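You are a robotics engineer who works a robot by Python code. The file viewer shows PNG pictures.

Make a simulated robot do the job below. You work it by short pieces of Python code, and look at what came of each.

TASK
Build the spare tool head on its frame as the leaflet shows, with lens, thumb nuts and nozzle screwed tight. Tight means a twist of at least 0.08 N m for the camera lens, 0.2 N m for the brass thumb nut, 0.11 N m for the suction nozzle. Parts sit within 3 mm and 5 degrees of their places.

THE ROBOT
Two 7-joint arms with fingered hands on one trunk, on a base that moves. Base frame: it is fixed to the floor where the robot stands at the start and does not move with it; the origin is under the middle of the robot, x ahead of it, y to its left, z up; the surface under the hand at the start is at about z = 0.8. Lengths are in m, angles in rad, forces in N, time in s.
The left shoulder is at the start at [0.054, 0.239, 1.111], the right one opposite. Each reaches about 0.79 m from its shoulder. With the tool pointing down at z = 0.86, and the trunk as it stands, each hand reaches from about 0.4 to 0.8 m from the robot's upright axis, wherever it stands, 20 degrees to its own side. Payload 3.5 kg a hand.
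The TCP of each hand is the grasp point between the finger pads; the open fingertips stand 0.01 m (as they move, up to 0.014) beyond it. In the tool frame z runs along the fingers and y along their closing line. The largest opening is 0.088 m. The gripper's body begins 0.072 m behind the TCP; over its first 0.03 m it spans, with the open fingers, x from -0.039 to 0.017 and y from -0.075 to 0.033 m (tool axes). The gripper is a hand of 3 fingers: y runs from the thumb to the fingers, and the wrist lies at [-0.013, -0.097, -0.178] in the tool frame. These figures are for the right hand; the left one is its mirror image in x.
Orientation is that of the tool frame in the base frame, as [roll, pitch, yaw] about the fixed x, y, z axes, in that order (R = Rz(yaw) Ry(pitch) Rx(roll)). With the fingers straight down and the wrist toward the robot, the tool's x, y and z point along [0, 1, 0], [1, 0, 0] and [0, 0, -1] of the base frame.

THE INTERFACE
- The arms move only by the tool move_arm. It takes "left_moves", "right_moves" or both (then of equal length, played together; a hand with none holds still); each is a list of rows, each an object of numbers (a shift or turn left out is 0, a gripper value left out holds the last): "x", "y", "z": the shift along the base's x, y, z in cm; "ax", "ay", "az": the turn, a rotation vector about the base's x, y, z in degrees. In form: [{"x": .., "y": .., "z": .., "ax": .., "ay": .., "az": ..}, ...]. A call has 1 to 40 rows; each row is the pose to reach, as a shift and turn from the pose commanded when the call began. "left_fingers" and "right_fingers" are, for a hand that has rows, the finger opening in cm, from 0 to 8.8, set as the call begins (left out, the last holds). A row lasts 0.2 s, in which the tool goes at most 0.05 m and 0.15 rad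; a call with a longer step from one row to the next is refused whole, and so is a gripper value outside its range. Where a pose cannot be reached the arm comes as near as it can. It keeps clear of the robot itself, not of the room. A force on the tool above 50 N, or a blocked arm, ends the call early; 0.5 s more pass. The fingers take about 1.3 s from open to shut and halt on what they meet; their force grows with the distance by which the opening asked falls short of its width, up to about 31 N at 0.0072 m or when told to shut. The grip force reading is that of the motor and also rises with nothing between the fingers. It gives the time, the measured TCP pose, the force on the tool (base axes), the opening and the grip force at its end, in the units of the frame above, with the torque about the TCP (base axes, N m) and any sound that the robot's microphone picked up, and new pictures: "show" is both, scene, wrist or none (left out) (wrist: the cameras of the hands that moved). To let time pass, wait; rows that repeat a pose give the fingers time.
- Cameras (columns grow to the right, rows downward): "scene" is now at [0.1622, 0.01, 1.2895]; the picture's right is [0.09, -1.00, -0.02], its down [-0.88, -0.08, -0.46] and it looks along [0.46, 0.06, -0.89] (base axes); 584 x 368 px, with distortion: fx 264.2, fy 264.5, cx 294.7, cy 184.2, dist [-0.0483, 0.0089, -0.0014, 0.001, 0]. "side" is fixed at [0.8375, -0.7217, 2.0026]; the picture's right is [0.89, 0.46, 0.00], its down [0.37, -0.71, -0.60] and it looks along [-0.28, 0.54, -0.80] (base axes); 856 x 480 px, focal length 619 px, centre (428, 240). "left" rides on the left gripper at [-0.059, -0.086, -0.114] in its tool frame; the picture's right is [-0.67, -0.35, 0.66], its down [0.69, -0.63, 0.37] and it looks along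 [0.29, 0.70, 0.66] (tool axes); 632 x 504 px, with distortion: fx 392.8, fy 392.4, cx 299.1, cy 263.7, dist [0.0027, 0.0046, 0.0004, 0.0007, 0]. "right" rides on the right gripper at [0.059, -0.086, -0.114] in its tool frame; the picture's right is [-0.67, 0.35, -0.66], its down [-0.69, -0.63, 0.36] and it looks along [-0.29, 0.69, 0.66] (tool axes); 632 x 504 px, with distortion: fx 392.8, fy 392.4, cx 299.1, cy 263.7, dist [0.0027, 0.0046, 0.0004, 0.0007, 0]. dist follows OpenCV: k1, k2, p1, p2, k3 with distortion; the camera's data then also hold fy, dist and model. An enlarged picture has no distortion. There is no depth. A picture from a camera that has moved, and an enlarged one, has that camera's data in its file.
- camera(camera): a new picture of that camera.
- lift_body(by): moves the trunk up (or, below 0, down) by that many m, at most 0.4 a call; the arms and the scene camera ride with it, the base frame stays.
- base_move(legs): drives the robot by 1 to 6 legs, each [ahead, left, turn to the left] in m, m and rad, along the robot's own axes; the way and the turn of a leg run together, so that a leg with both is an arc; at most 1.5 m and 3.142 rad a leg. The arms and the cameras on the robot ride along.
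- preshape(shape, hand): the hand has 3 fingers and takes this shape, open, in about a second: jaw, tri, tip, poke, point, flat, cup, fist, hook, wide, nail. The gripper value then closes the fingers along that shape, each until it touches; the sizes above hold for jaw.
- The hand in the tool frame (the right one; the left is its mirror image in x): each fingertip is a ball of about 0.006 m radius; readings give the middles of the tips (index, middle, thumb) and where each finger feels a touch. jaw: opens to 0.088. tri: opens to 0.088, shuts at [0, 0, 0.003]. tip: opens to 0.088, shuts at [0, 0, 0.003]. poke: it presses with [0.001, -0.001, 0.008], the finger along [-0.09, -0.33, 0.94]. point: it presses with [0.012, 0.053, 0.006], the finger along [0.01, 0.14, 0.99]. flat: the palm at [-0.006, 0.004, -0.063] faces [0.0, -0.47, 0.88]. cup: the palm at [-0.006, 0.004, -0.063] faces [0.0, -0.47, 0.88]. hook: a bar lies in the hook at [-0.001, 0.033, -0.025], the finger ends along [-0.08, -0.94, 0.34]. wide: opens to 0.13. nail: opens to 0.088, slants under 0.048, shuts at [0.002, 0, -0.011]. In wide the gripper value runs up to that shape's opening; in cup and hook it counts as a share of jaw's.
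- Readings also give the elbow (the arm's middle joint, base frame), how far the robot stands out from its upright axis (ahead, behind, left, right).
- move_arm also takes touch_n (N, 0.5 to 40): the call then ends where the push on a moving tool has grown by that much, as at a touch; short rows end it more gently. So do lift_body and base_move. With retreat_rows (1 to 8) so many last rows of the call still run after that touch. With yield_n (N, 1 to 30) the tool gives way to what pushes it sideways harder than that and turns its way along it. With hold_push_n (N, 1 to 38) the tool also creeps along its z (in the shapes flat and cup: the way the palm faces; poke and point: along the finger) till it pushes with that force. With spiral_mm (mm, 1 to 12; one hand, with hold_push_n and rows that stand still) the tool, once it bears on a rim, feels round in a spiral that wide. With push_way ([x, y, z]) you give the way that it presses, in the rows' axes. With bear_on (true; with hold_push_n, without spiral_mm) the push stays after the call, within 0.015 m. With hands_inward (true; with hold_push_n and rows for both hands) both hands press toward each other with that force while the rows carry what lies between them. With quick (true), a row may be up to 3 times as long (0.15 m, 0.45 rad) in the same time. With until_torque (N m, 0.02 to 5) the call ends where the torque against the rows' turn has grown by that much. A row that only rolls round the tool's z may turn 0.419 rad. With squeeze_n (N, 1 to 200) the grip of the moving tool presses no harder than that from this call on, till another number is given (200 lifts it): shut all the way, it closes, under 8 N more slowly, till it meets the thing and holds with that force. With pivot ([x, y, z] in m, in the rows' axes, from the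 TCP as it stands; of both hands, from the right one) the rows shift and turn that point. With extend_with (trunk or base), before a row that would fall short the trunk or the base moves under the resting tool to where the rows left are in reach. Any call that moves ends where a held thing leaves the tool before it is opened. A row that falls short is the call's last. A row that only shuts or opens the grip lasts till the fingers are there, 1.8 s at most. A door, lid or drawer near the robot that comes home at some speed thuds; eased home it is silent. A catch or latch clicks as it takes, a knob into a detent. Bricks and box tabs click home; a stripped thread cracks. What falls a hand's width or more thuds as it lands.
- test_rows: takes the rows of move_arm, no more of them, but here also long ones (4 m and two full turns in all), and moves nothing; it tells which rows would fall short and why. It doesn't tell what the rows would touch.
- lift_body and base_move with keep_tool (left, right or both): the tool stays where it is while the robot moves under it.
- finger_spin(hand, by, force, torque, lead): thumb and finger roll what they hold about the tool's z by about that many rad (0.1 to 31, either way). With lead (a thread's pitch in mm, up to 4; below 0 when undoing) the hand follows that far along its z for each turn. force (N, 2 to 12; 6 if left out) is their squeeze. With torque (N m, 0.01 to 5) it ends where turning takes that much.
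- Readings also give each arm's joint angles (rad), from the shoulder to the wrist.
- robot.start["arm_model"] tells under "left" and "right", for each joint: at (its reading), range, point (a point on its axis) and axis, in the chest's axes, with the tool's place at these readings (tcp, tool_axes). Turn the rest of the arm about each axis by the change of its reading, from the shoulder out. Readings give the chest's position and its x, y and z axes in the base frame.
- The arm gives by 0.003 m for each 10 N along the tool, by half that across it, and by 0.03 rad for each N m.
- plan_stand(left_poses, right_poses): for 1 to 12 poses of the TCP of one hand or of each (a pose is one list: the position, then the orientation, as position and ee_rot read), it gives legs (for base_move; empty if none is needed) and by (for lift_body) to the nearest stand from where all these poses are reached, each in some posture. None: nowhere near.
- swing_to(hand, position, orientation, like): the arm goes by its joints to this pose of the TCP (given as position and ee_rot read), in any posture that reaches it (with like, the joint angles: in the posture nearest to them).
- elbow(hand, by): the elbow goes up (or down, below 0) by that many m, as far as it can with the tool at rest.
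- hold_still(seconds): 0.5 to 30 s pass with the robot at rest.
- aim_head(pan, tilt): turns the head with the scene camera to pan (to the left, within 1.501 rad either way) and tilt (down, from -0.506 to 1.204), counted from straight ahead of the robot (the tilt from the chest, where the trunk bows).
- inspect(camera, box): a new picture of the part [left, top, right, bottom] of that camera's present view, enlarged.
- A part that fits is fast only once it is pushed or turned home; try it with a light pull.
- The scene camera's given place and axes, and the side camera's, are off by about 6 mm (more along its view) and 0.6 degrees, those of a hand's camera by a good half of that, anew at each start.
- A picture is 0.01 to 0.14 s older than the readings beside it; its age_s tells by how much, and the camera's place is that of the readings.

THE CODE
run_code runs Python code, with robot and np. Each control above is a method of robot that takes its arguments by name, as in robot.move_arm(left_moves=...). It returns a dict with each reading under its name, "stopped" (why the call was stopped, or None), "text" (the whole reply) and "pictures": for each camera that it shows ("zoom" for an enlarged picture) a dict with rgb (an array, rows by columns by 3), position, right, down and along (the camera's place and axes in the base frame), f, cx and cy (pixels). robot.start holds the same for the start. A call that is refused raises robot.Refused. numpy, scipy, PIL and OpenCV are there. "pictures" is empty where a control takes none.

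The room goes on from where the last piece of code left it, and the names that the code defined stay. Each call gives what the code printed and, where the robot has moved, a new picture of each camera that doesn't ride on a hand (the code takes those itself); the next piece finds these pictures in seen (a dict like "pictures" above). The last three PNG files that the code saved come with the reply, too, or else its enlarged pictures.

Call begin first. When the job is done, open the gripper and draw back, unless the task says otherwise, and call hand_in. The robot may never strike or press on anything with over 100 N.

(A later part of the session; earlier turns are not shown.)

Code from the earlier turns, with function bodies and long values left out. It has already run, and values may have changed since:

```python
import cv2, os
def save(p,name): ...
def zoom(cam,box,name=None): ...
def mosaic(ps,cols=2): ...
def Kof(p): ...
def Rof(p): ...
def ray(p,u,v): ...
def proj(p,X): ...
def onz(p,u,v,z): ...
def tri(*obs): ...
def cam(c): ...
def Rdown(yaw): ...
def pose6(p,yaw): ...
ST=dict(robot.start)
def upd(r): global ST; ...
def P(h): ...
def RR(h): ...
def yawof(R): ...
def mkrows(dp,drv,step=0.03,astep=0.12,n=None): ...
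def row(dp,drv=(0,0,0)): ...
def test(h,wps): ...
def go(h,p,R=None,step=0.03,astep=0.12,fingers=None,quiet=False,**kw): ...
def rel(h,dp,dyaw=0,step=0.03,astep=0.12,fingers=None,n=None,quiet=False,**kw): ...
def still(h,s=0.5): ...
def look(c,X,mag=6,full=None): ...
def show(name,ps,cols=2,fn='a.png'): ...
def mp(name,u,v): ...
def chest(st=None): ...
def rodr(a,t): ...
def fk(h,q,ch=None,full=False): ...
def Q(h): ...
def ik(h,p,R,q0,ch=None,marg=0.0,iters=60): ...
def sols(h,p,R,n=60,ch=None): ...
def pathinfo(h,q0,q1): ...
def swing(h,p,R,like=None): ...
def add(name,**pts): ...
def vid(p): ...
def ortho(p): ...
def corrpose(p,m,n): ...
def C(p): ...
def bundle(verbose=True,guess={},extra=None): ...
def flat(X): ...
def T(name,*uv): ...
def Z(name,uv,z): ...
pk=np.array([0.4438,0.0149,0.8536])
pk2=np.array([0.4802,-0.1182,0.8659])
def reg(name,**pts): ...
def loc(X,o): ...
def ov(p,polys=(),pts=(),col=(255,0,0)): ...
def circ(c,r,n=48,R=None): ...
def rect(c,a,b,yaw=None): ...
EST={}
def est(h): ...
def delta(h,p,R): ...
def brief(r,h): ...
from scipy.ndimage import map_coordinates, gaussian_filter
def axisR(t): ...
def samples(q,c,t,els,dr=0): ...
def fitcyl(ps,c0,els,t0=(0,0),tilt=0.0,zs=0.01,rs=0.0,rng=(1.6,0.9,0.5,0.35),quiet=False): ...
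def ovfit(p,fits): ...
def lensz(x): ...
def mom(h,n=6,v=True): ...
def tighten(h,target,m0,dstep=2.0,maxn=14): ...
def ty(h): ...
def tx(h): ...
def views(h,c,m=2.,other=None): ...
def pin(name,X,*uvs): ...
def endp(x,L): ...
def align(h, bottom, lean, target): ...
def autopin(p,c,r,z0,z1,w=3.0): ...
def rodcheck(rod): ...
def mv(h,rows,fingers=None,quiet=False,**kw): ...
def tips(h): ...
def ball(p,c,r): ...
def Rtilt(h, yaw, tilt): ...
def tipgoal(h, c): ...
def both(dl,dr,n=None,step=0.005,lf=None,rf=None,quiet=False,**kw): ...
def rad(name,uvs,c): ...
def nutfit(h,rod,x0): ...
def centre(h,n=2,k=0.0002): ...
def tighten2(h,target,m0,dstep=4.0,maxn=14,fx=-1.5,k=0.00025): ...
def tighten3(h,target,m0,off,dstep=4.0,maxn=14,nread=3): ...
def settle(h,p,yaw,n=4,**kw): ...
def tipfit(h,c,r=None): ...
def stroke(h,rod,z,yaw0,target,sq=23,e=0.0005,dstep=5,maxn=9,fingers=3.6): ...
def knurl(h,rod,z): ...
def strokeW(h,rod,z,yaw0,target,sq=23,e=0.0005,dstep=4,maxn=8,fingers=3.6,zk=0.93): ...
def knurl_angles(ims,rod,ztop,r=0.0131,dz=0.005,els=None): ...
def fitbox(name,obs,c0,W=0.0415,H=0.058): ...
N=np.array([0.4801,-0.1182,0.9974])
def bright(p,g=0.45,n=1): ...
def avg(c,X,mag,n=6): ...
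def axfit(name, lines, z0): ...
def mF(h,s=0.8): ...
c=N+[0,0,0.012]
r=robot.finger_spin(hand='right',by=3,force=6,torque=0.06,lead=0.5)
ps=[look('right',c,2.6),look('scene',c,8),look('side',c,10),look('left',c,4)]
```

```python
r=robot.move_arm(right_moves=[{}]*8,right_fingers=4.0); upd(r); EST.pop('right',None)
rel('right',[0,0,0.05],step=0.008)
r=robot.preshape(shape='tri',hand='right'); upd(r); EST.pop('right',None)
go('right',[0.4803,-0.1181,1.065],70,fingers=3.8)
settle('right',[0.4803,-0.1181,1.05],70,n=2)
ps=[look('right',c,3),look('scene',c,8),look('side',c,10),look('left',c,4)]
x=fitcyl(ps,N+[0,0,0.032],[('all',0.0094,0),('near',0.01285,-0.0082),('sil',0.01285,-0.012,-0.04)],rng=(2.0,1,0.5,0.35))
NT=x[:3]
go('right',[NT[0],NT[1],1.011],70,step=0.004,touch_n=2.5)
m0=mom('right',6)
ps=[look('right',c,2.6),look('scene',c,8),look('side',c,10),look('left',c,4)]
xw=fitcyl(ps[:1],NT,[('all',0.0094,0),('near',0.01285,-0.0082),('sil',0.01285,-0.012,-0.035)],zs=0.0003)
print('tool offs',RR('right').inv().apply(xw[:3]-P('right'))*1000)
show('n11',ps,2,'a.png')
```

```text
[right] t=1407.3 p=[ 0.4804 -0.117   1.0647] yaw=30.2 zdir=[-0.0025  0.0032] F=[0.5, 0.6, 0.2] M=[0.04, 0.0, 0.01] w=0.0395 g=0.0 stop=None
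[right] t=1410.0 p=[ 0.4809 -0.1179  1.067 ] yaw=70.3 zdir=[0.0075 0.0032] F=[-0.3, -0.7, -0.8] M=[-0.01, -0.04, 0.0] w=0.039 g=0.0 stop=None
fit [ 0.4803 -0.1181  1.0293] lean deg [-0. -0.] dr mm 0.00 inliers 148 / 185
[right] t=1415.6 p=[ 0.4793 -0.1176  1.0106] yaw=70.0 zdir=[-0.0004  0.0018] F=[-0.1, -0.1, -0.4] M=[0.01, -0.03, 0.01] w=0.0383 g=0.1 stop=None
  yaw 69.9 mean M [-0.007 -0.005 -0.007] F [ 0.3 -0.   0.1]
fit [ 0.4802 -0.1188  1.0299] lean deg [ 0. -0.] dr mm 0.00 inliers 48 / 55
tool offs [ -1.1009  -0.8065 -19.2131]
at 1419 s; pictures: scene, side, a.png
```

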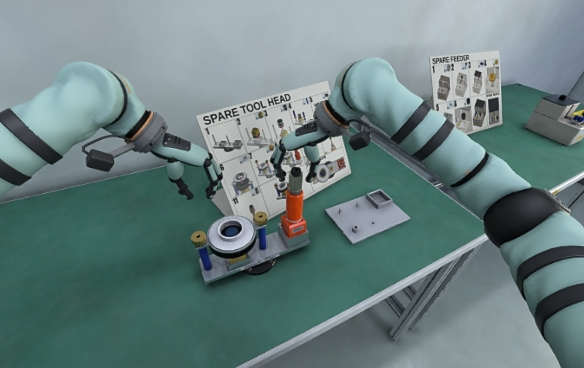

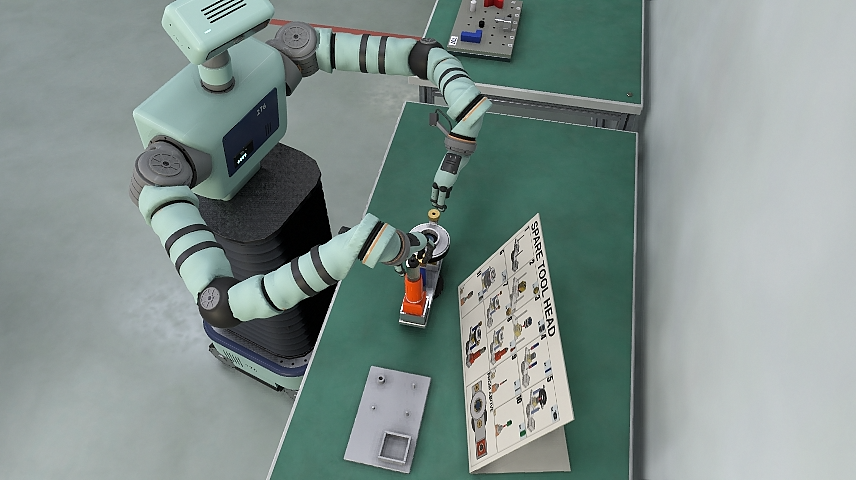

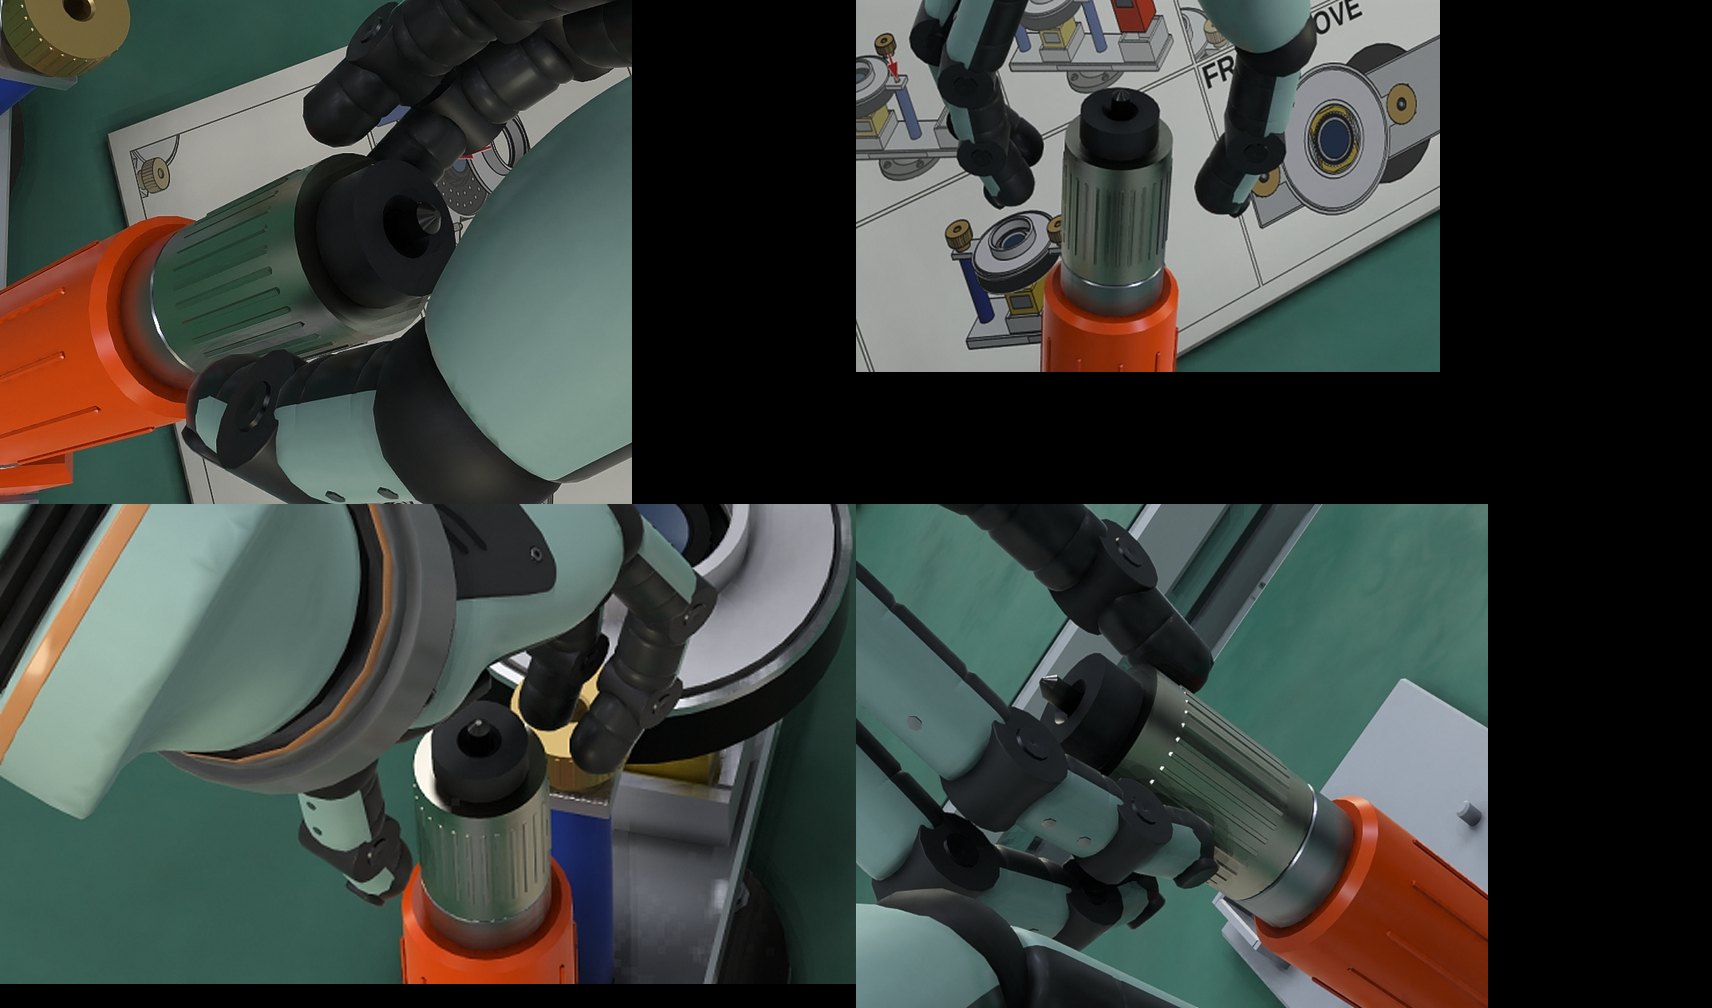

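```python
rel('right',-0.0008*ty('right')-0.0003*tx('right'),quiet=True)
rel('right',[0,0,0],n=6,fingers=0,squeeze_n=6,quiet=True); tp=np.array(ST['right_fingertips'])*1000
print('grip tips x',tp[:,0].round(1),'y',tp[:,1].round(1),'F',ST['right_mean force'])
rel('right',[0,0,0],n=5,fingers=0,squeeze_n=17,quiet=True); mom('right',3)
ck=N+[0,0,0.0]
ims=[look('scene',ck,14)]
for i in range(12):
    hs=tighten3('right',0.16,m0*0,(0.0,0.0),4,1,nread=3); ims.append(look('scene',ck,14))
    if not hs or hs[-1]>0.155 or np.hypot(*ST['right_mean force'][:2])>5: break
mom('right',6)
save(mosaic([i['rgb'][40:300,120:360] for i in ims],5),'a.png')
```

```text
grip tips x [ 7.  -7.2 -0.6] y [ 16.   16.3 -16.1] F [0.0, 0.52, 0.13]
  yaw 69.9 mean M [0.013 0.01  0.01 ] F [-0.3  0.5  0.1]
yaw 66 Mz 0.042 Fx 0.5 Fy 1.0 Fz 1.4 g 14 tips x [ 7.9 -7.3  0.4] y [ 14.2  16.4 -16. ]
yaw 62 Mz 0.093 Fx 0.7 Fy 0.4 Fz 1.4 g 17 tips x [ 6.7 -6.4  0.1] y [ 14.2  15.2 -16.1]
yaw 58 Mz 0.138 Fx 1.6 Fy 0.8 Fz 0.2 g 17 tips x [ 6.7 -7.3  1. ] y [ 14.2  15.4 -16.1]
yaw 54 Mz 0.118 Fx 1.4 Fy 0.2 Fz 0.7 g 17 tips x [ 6.7 -7.3  0.7] y [ 14.2  15.4 -15.7]
yaw 50 Mz 0.168 Fx 1.8 Fy 0.4 Fz 0.2 g 17 tips x [ 6.7 -6.7  0.3] y [ 14.2  16.1 -15.9]
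  yaw 50.0 mean M [0.015 0.01  0.142] F [-1.   1.2  0.1]
at 1438 s; pictures: scene, side, a.png
```

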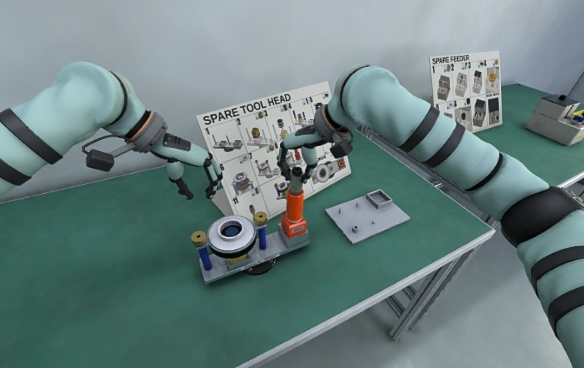

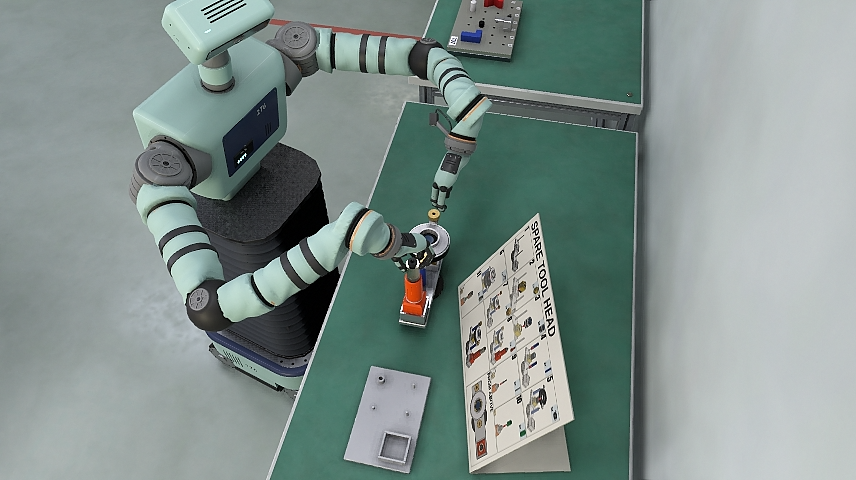

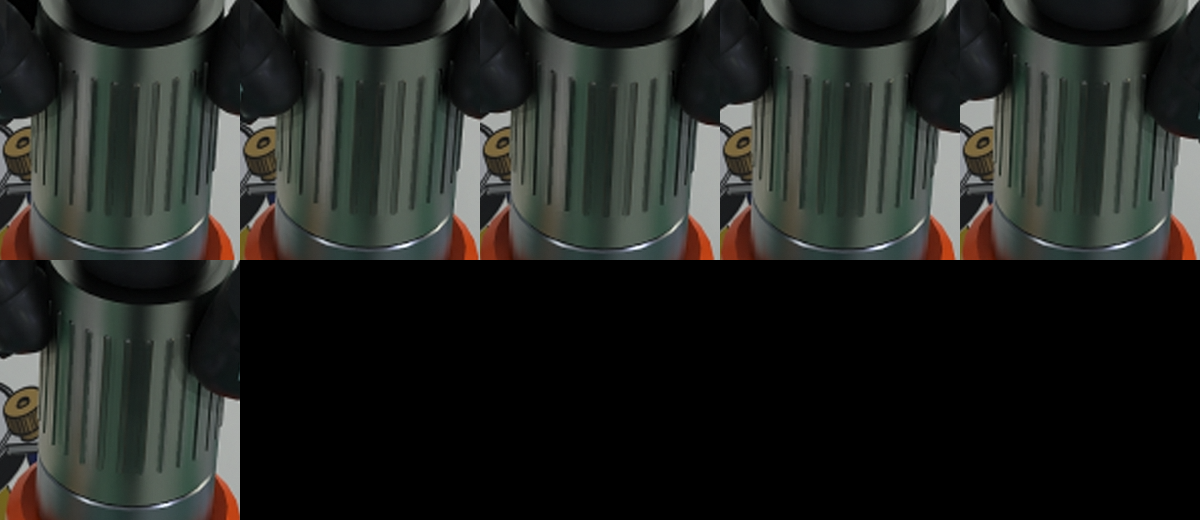

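```python
ims=[look('scene',ck,14)]
for i in range(4):
    r=rel('right',[0,0,0],-3,n=2,quiet=True)
    if 'heard' in r['text']: print([l for l in r['text'].split('\n') if 'heard' in l]); break
    m=mom('right',8); ims.append(look('scene',ck,14))
    if m[2]>0.155: break
print(ST['right_fingertips'],ST['right_grasp_force'])
save(mosaic([i['rgb'][40:300,120:360] for i in ims],5),'a.png')
```

```text
yaw 46.9 mean M [ 0.012 -0.006  0.041] F [-0.7  1.1  0.7]
  yaw 44.0 mean M [ 0.009 -0.012 -0.086] F [-2.4  3.3  1.1]
  yaw 41.0 mean M [ 0.026 -0.018 -0.011] F [-2.3  4.   1.4]
  yaw 38.3 mean M [0.024 0.015 0.065] F [-2.   5.2 -0.1]
[[0.0077, 0.0113, 0.0018], [-0.0075, 0.0162, 0.0021], [-0.0013, -0.0139, 0.0029]] 17.4
at 1457 s; pictures: scene, side, a.png
```

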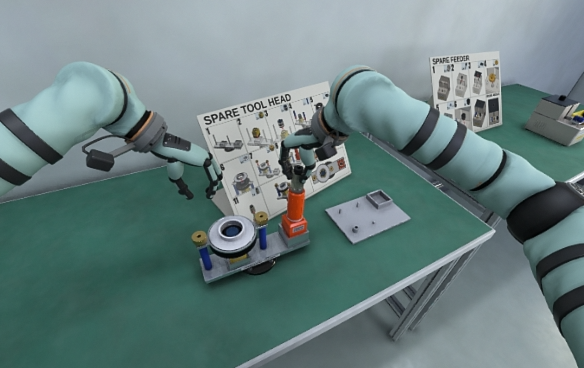

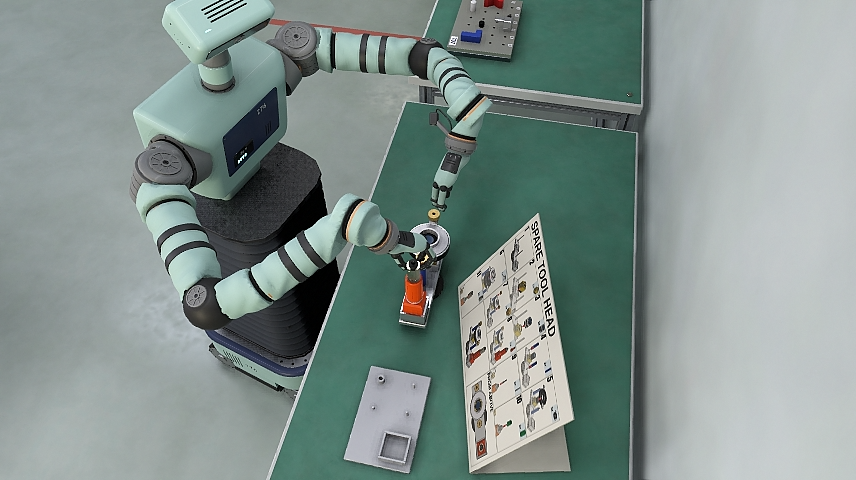

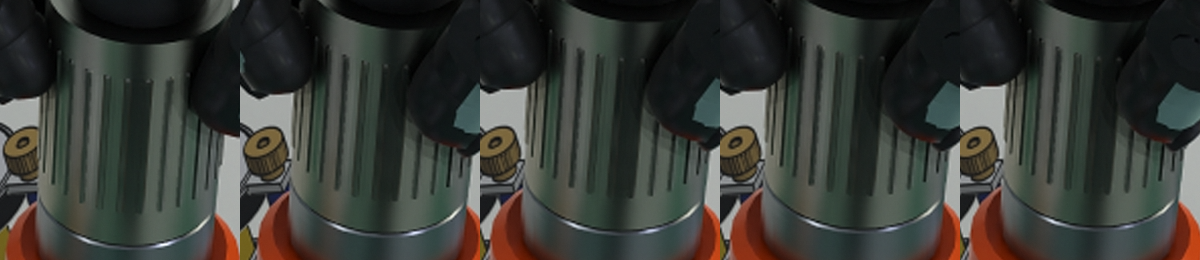

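```python
print('pose',P('right'),'cmd',est('right')[0],'q',Q('right'),'chest',ST['chest position'],ST['chest axes'])
print([ (j['range']) for j in robot.start['arm_model']['right']['joints']] if 'joints' in robot.start['arm_model']['right'] else robot.start['arm_model']['right'])
pa=[look('left',c,3),look('side',pk2+[0,0,0.07],6)]
r=robot.move_arm(right_moves=[{}]*12,right_fingers=4.0); upd(r); brief(r,'right')
pa+=[look('left',c,3),look('side',pk2+[0,0,0.07],6)]
show('n12',pa,2,'a.png')
```

```text
pose [ 0.4797 -0.1189  1.0109] cmd [ 0.4796 -0.1185  1.0109] q [ 1.372  0.941 -0.764  1.7    1.747 -1.552  0.777] chest [-0.0735, 0.0013, 1.1163] [[0.9833, 0.0026, -0.182], [-0.0028, 1.0, -0.001], [0.182, 0.0015, 0.9833]]
{'at': [2.52636, 0.65397, -1.28823, 1.92318, -2.03401, 1.99788, -1.96838], 'range': [[-1.15192, 2.96706], [-0.40143, 2.56563], [-2.56563, 2.56563], [0.03491, 2.51327], [-2.86234, 2.86234], [-2.86234, 2.86234], [-3.00197, 3.00197]], 'point': [[0.0376, -0.175, 0.0006], [0.0491, -0.2318, 0.035], [0.0979, -0.2414, 0.1105], [0.2106, -0.2352, 0.2908], [0.2047, -0.14, 0.3013], [0.1619, 0.0474, 0.2725], [0.2026, 0.0475, 0.2355]], 'axis': [[-0.0003, -0.9559, 0.2938], [0.8178, -0.1693, -0.5501], [0.5398, -0.106, 0.8351], [-0.841, -0.1105, 0.5296], [-0.2203, 0.9641, -0.1486], [-0.1675, 0.3378, -0.9262], [0.7398, 0.0027, -0.6728]], 'slides': [False, False, False, False, False, False, False], 'tcp': [0.2901, 0.0607, 0.1158], 'tool_axes': [[-0.0011, 1.0, 0.0029], [0.9826, 0.0005, 0.1859], [0.1859, 0.003, -0.9826]]}
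[right] t=1461.4 p=[ 0.4789 -0.1184  1.0095] yaw=38.2 zdir=[-0.0009  0.0005] F=[0.1, -0.4, 0.5] M=[0.03, -0.01, 0.03] w=0.0397 g=0.0 stop=None
   > right_mean force: [-0.01, 0.66, 0.38]
at 1461 s; pictures: scene, side, a.png
```

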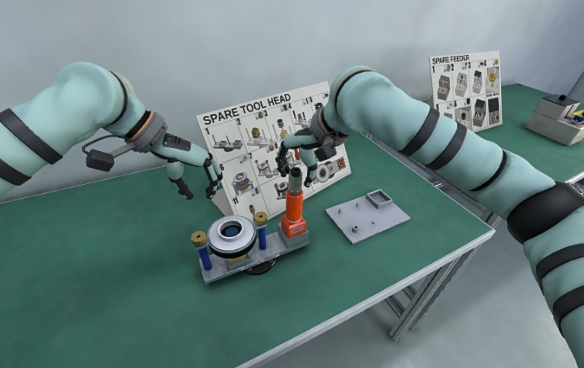

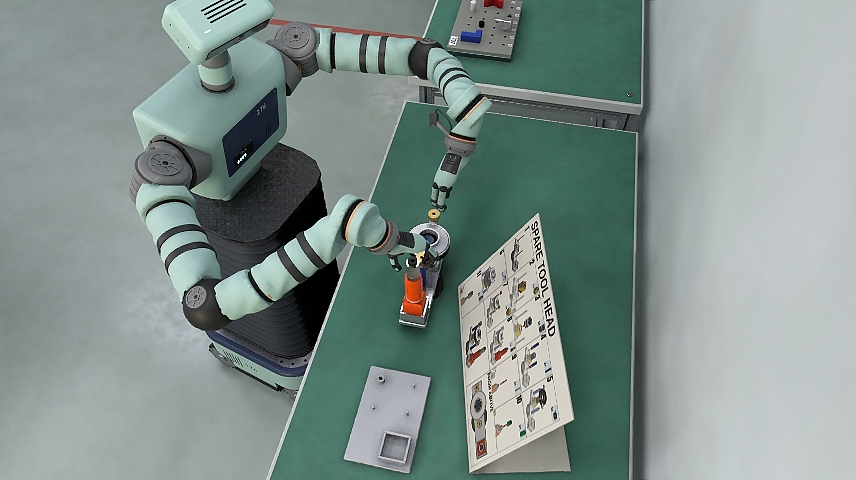

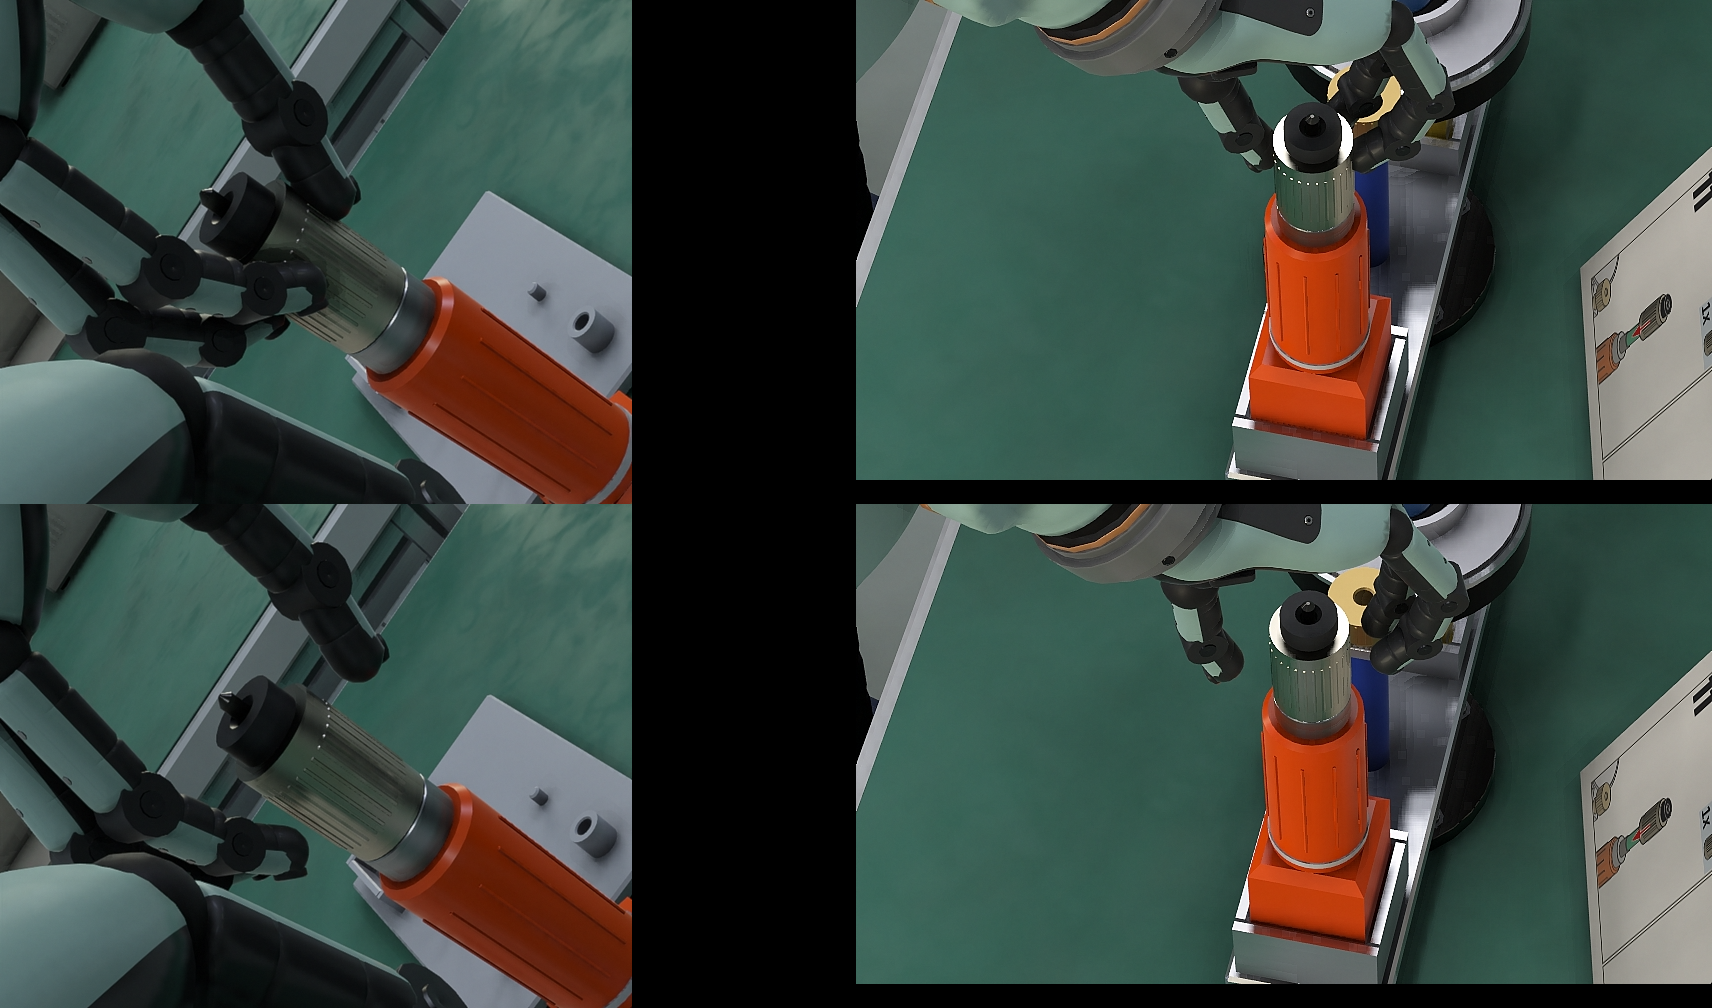

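```python
rel('right',[0,0,0],dyaw=28,astep=0.08,quiet=True)
ps=[look('right',c,2.6),look('scene',c,8),look('side',c,10),look('left',c,4)]
x=fitcyl(ps,NT,[('all',0.0094,0),('near',0.01285,-0.0082),('sil',0.01285,-0.012,-0.04)],rng=(2.0,1,0.5,0.35)); print((x[:3]-NT)*1000)
NT2=x[:3]
R=Rdown(66).as_matrix(); g=NT2-0.0008*R[:,0]-0.0008*R[:,1]
settle('right',[g[0],g[1],1.008],66,n=3)
p=look('right',c,2.6)
xw=fitcyl([p],NT2,[('all',0.0094,0),('near',0.01285,-0.0082),('sil',0.01285,-0.012,-0.035)],zs=0.0003)
print('tool offs',RR('right').inv().apply(xw[:3]-P('right'))*1000)
ck=N+[0,0,-0.008]
ims=[look('scene',ck,10)]
rel('right',[0,0,0],n=6,fingers=0,squeeze_n=6,quiet=True); tp=np.array(ST['right_fingertips'])*1000
print('grip tips x',tp[:,0].round(1),'y',tp[:,1].round(1),'F',ST['right_mean force'])
rel('right',[0,0,0],n=8,fingers=0,squeeze_n=20,quiet=True); mom('right',3)
ims.append(look('scene',ck,10))
for i in range(7):
    hs=tighten3('right',0.16,m0*0,(0.0008,0.0003),3,1,nread=4); ims.append(look('scene',ck,10))
    if not hs or hs[-1]>0.16 or np.hypot(*ST['right_mean force'][:2])>3 or (i>2 and hs[-1]<0.08): break
mom('right',5)
r=robot.move_arm(right_moves=[{}]*8,right_fingers=4.0); upd(r)
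ims.append(look('scene',ck,10))
save(mosaic([i['rgb'][30:370,150:350] for i in ims],5),'a.png')
```

```text
fit [ 0.48   -0.1176  1.0295] lean deg [ 0. -0.] dr mm 0.00 inliers 183 / 225
[-0.3501  0.5507  0.2386]
fit [ 0.4798 -0.1187  1.0298] lean deg [-0.  0.] dr mm 0.00 inliers 58 / 70
tool offs [ -0.4885  -1.4227 -21.6635]
grip tips x [ 8.4 -7.1 -0.4] y [ 14.4  14.9 -18.9] F [0.3, 0.46, 0.46]
  yaw 65.9 mean M [ 0.037 -0.02   0.023] F [0.6 0.9 1.3]
yaw 63 Mz 0.020 Fx 0.8 Fy 0.3 Fz 1.3 g 20 tips x [ 7.  -7.9 -1.3] y [ 12.4  13.9 -17.3]
yaw 60 Mz 0.080 Fx 1.6 Fy 0.5 Fz 1.0 g 20 tips x [ 7.  -7.9 -0.9] y [ 12.4  13.9 -17.9]
yaw 57 Mz 0.112 Fx 1.3 Fy 0.9 Fz 0.1 g 20 tips x [ 7.  -7.9 -0.9] y [ 12.4  13.9 -17.9]
yaw 54 Mz 0.134 Fx 1.2 Fy 0.4 Fz 1.0 g 20 tips x [10.1 -9.5  1.6] y [  9.7  14.4 -16.9]
yaw 51 Mz 0.022 Fx 7.6 Fy 6.8 Fz 0.7 g 20 tips x [10.7 -4.4  8.7] y [ 4.   8.2 -1.1]
  yaw 51.2 mean M [ 0.044 -0.028  0.04 ] F [-1.5 13.2  1.5]
at 1493 s; pictures: scene, side, a.png
```

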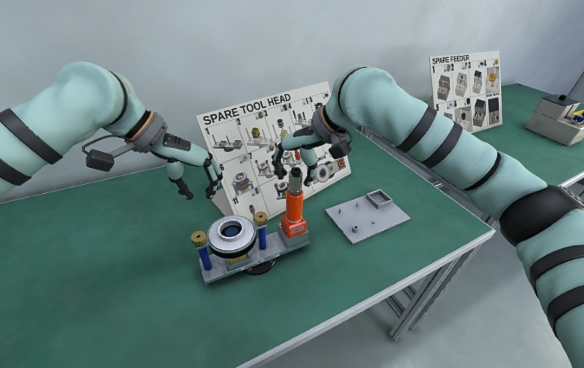

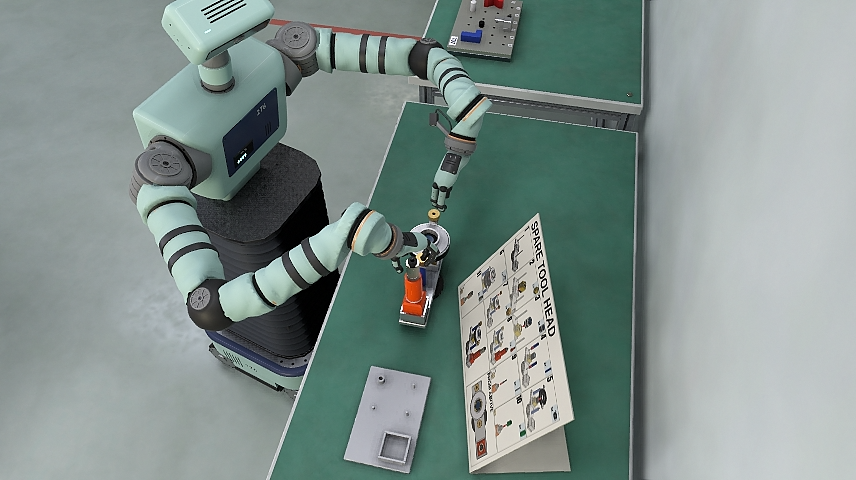

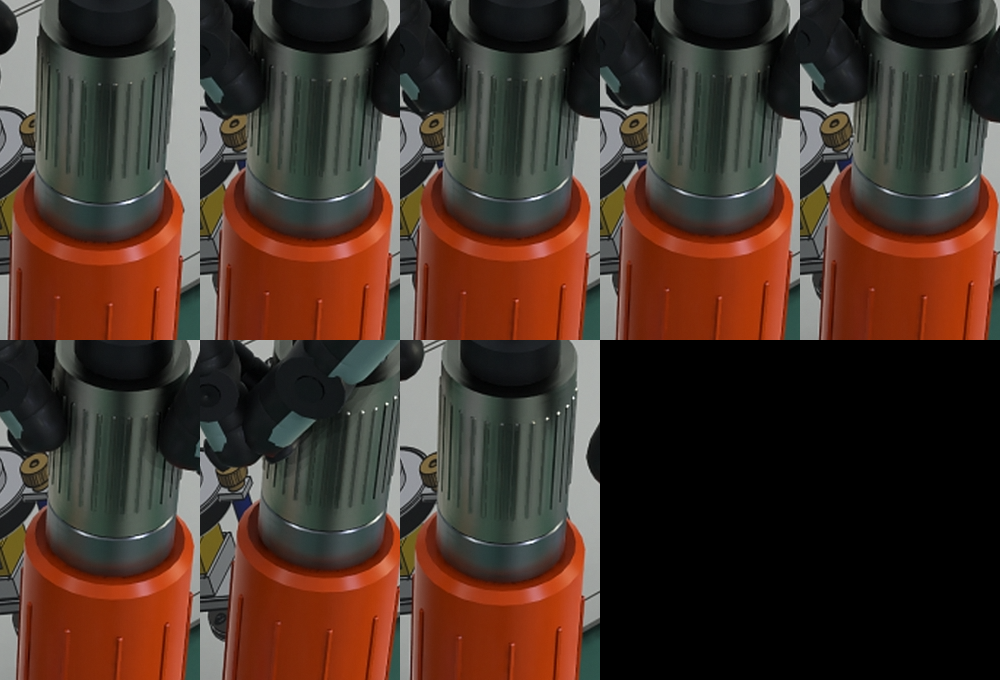

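```python
def phases(p,c0):
    # fit the nozzle's place in this one view, then read the ridge phase on nozzle and driver body
    x=fitcyl([p],c0,[('near',0.01285,-0.0082),('near',0.01285,-0.0438),('sil',0.0174,-0.065,-0.08)],zs=1e-5,rng=(3,1.5,0.7,0.35),quiet=True)
    q=C(p); c=x[:3]; o=q['position']-c; a0=np.arctan2(o[1],o[0]); an=np.radians(np.arange(-45,45,0.25))
    g=cv2.cvtColor(p['rgb'],cv2.COLOR_RGB2GRAY).astype(float); out=[]
    for r,zs in((0.0129,np.arange(-0.034,-0.018,0.001)),(0.0175,np.arange(-0.080,-0.072,0.001))):
        s=0
        for z in zs:
            uv=proj(q,c+np.c_[r*np.cos(a0+an),r*np.sin(a0+an),0*an+z]); s=s+np.log(map_coordinates(g,[uv[:,1],uv[:,0]],order=1,mode='nearest')+5)
        s=s/len(zs); out.append(s-gaussian_filter(s,8))
    return x,out
res=[phases(p,NT2) for p in ims]
import io
W=360*3; im=np.zeros((len(res)*2*30+20,W,3),np.uint8)
for k in range(2):
    for i,(x,o) in enumerate(res):
        s=np.clip(128+o[k]*500,0,255).astype(np.uint8); y=k*(len(res)*30+20)+i*30
        im[y:y+28]=np.repeat(s,3)[None,:,None]
for i,(x,o) in enumerate(res): print(i,((x[:3]-NT2)*1000).round(1))
save(im,'a.png')
```

```text
0 [-1.  -0.1  0. ]
1 [-0.4 -1.9  0. ]
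2 [-0.2 -1.5  0. ]
3 [ 0.4 -2.2  0. ]
4 [ 0.6 -3.2  0. ]
5 [-0.  -2.3  0. ]
6 [ 0.1  0.  -0. ]
7 [-0.9 -0.6  0. ]
at 1493 s; pictures: a.png
```

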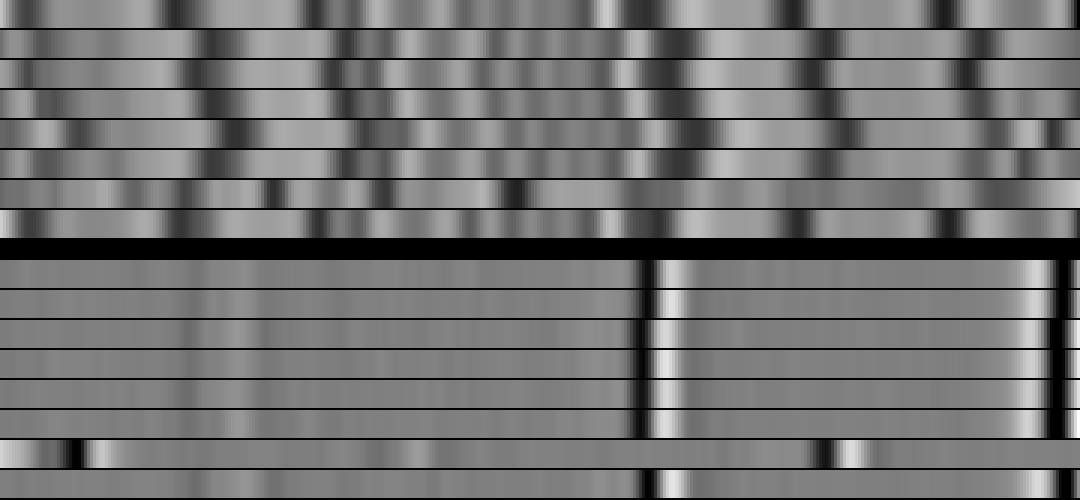

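```python
rel('right',[0,0,0],dyaw=19,astep=0.08,quiet=True)
R=Rdown(70).as_matrix(); g=NT2-0.0015*R[:,0]-0.0018*R[:,1]
settle('right',[g[0],g[1],1.010],70,n=2,fingers=3.8)
def offs():
    p=look('right',c,2.6)
    xw=fitcyl([p],NT2,[('all',0.0094,0),('near',0.01285,-0.0082),('sil',0.01285,-0.012,-0.035)],zs=0.0005,rng=(2.5,1.2,0.6,0.35),quiet=True)
    o=RR('right').inv().apply(xw[:3]-P('right'))*1000; print('tool offs',o); return o
for k in range(3):
    o=offs(); d=o[:2]-[0.7,0.3]
    if np.hypot(*d)<0.5: break
    rel('right',(d[0]*tx('right')+d[1]*ty('right'))/1000+[0,0,0.002],quiet=True); rel('right',[0,0,-0.002],quiet=True)
ims=[look('scene',ck,10)]
rel('right',[0,0,0],n=6,fingers=0,squeeze_n=6,quiet=True); tp=np.array(ST['right_fingertips'])*1000
print('grip tips x',tp[:,0].round(1),'y',tp[:,1].round(1),'F',ST['right_mean force'],ST.get('right_touch'))
offs()
```

```text
tool offs [  1.4251  -0.4721 -20.9387]
tool offs [  0.6202   1.917  -20.3165]
tool offs [ -0.1257   1.1448 -20.4682]
grip tips x [ 8.  -7.9  0.2] y [ 16.   14.7 -16.4] F [0.21, 0.06, 0.07] [[0.0064, 0.0114, 0.0032], [-0.0053, 0.0109, 0.0035], [0.0013, -0.0128, 0.0019]]
tool offs [  2.3607  -0.6499 -19.7421]
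at 1502 s; pictures: scene, side, 2182_zoom.png, 2186_zoom.png, 2189_zoom.png
```

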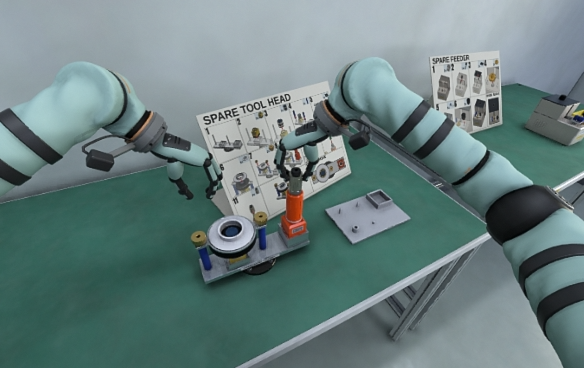

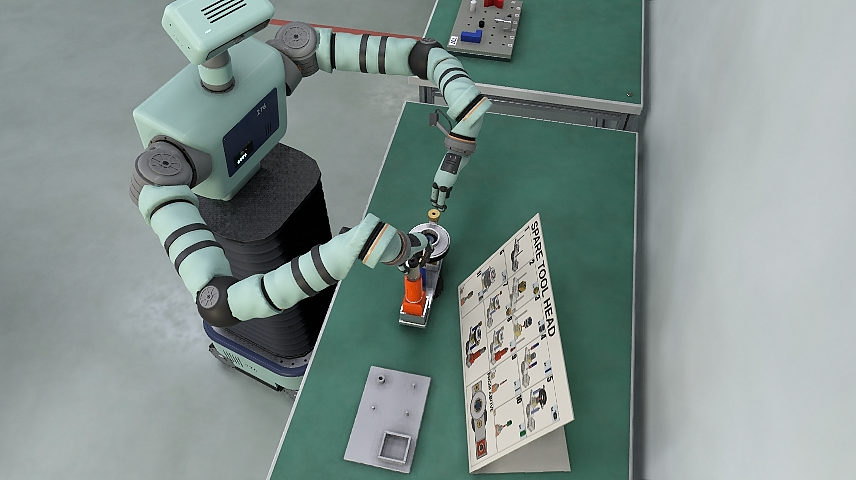

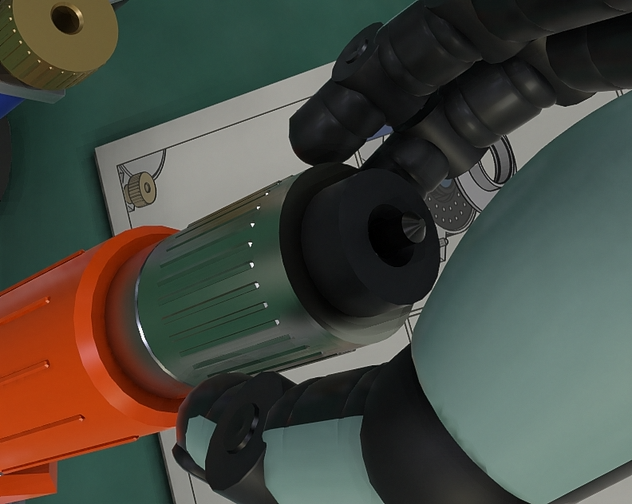

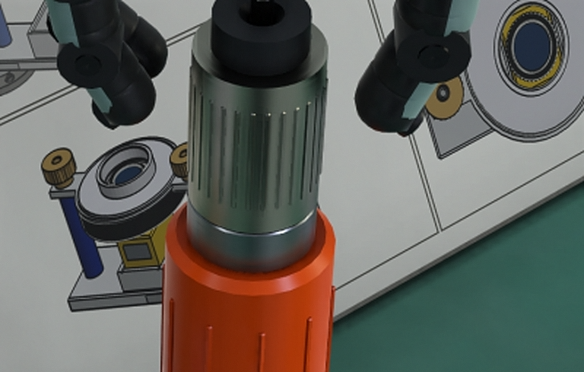

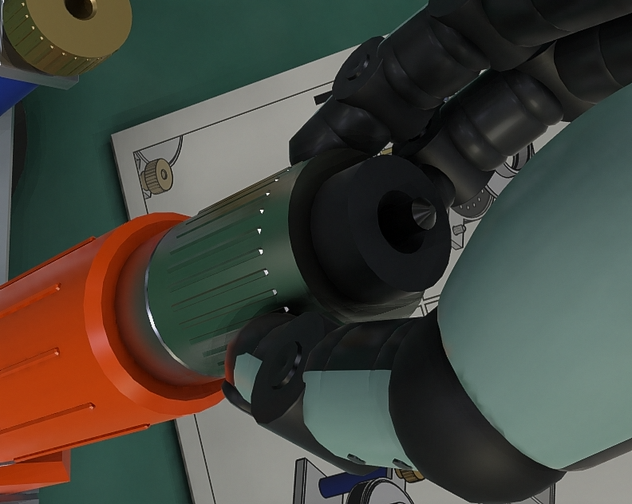

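```python
rel('right',[0,0,0],n=6,fingers=0,squeeze_n=17,quiet=True); tp=np.array(ST['right_fingertips'])*1000
print('tips x',tp[:,0].round(1),'y',tp[:,1].round(1),'F',ST['right_mean force'],'g',ST['right_grasp_force'],ST['right_moment'])
def rd(r):
    tp=np.array(r['right_fingertips'])*1000; F=np.array(r['right_ft_force'])
    print('yaw %.1f'%yawof(RR('right')),'Mz',r['right_moment'][2],'Fx %.1f Fy %.1f'%(F@tx('right'),F@ty('right')),'g',r['right_grasp_force'],'tips x',tp[:,0].round(1),'y',tp[:,1].round(1),r['stopped'],[l for l in r['text'].split('\n') if 'heard' in l])
    return r['right_moment'][2],np.hypot(*F[:2])
ok=True
r=rel('right',[0,0,0],-14,n=6,quiet=True,until_torque=0.17); m,f=rd(r)
for k in range(3):
    if r['stopped'] or f>3.5 or m>0.185: break
    r=rel('right',[0,0,0],-4,n=2,quiet=True); m,f=rd(r)
    if m<0.09: break
if f<3.5:
    for k in range(4):
        m,f=rd(upd(robot.hold_still(seconds=0.5)))
        if f>3.5: break
r=robot.move_arm(right_moves=[{}]*8,right_fingers=4.0); upd(r); rd(r)
ims.append(look('scene',ck,10))
save(mosaic([i['rgb'][30:370,150:350] for i in ims],5),'a.png')
```

```text
tips x [ 7.7 -9.4 -0.3] y [ 14.6  13.1 -15.9] F [0.35, -0.07, -0.15] g 17.0 [0.01, -0.01, 0.03]
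yaw 55.8 Mz 0.07 Fx -1.0 Fy -0.3 g 17.2 tips x [ 7.7 -8.  -3.3] y [ 14.6  14.1 -15.6] None []
yaw 52.0 Mz 0.17 Fx -2.2 Fy 0.3 g 17.0 tips x [ 7.9 -8.  -3.3] y [ 14.4  14.1 -15.6] None []
yaw 47.8 Mz 0.16 Fx -1.2 Fy 1.1 g 17.3 tips x [ 8.7 -8.  -1.8] y [ 14.6  13.1 -15.8] None []
yaw 44.2 Mz 0.18 Fx -3.4 Fy -0.5 g 17.2 tips x [ 8.7 -8.  -1.2] y [ 14.6  13.1 -16.2] None []
yaw 44.2 Mz 0.21 Fx -2.3 Fy -0.5 g 16.7 tips x [ 7.1 -8.  -0.4] y [ 15.2  13.1 -16.5] None []
yaw 44.5 Mz 0.19 Fx -2.6 Fy -0.4 g 16.5 tips x [ 7.1 -8.   0.1] y [ 15.2  13.1 -16.3] None []
yaw 44.5 Mz 0.17 Fx -2.2 Fy 1.2 g 16.9 tips x [ 7.1 -8.   0.3] y [ 15.2  13.1 -17.7] None []
yaw 44.5 Mz 0.19 Fx -2.4 Fy 0.3 g 16.5 tips x [ 7.1 -8.   0.3] y [ 15.2  13.1 -17.7] None []
yaw 44.0 Mz 0.0 Fx 0.6 Fy -0.1 g 0.1 tips x [ 6.9 -7.6  0. ] y [ 25.3  25.7 -27.5] None []
at 1512 s; pictures: scene, side, a.png
```

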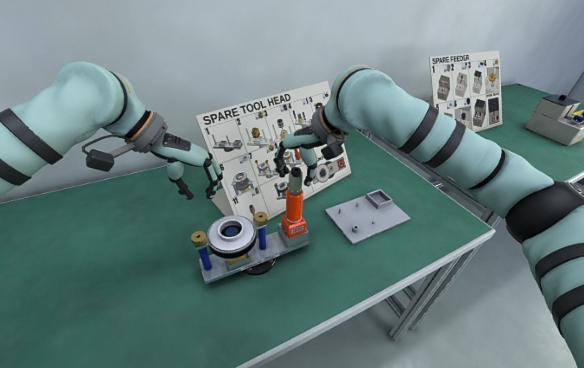

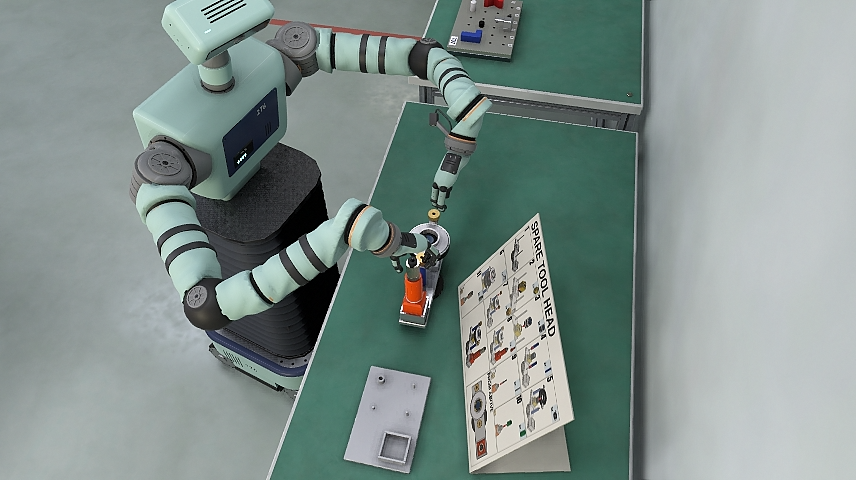

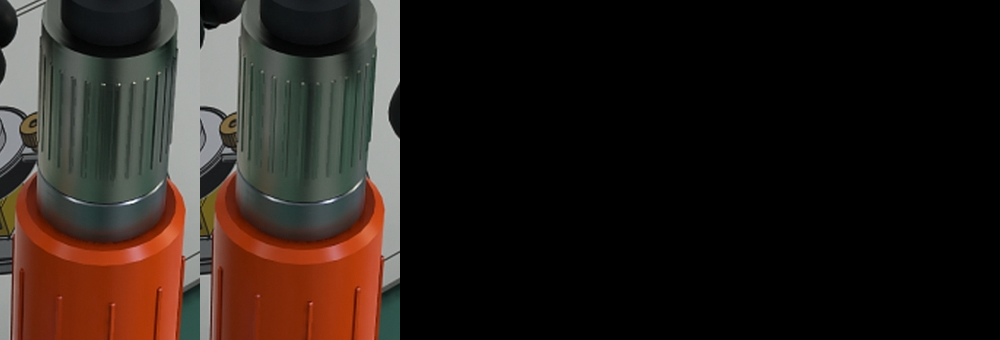

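```python
EST.pop('right',None)
rel('right',[0,0,0.06],step=0.008)
go('right',[0.47,-0.20,1.08],30)
go('right',[0.43,-0.20,1.0],40)
r=robot.aim_head(pan=-0.05,tilt=0.65); upd(r)
cc=(pk+pk2)/2+[0,0,0.06]
ps=[look('right',pk2+[0,0,0.02],2.5),look('scene',cc,3.0),look('side',cc,3.2),look('left',pk+[0,0,0.08],2.0)]
show('f1',ps,2,'a.png')
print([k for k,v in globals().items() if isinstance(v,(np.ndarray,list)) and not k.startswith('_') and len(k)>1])
```

```text
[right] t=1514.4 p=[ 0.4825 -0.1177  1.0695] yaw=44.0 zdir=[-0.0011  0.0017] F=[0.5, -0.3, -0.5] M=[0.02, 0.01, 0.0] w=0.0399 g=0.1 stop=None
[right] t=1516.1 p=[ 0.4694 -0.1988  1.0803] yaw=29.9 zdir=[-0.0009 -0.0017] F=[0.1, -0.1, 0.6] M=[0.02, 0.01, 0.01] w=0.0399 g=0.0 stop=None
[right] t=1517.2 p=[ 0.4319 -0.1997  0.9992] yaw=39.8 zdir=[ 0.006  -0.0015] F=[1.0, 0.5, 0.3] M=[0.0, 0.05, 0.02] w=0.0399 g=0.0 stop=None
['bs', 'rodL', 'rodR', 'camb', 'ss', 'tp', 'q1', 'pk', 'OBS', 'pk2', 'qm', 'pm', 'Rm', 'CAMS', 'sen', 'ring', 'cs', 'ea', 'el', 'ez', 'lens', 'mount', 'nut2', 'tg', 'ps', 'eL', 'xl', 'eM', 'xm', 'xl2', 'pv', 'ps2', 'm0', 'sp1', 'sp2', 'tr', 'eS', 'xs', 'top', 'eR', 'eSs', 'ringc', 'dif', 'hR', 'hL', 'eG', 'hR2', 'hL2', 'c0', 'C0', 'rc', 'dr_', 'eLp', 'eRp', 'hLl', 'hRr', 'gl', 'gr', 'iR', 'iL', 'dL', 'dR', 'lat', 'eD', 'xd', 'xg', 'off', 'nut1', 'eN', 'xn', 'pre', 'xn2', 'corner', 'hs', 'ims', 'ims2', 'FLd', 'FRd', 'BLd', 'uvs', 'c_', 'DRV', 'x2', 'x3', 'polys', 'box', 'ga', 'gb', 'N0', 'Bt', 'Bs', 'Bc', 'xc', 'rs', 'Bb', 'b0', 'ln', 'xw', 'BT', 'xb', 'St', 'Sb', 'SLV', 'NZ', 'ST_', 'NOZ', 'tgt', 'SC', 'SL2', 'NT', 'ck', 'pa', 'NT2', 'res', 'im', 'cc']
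at 1518 s; pictures: scene, side, a.png
```

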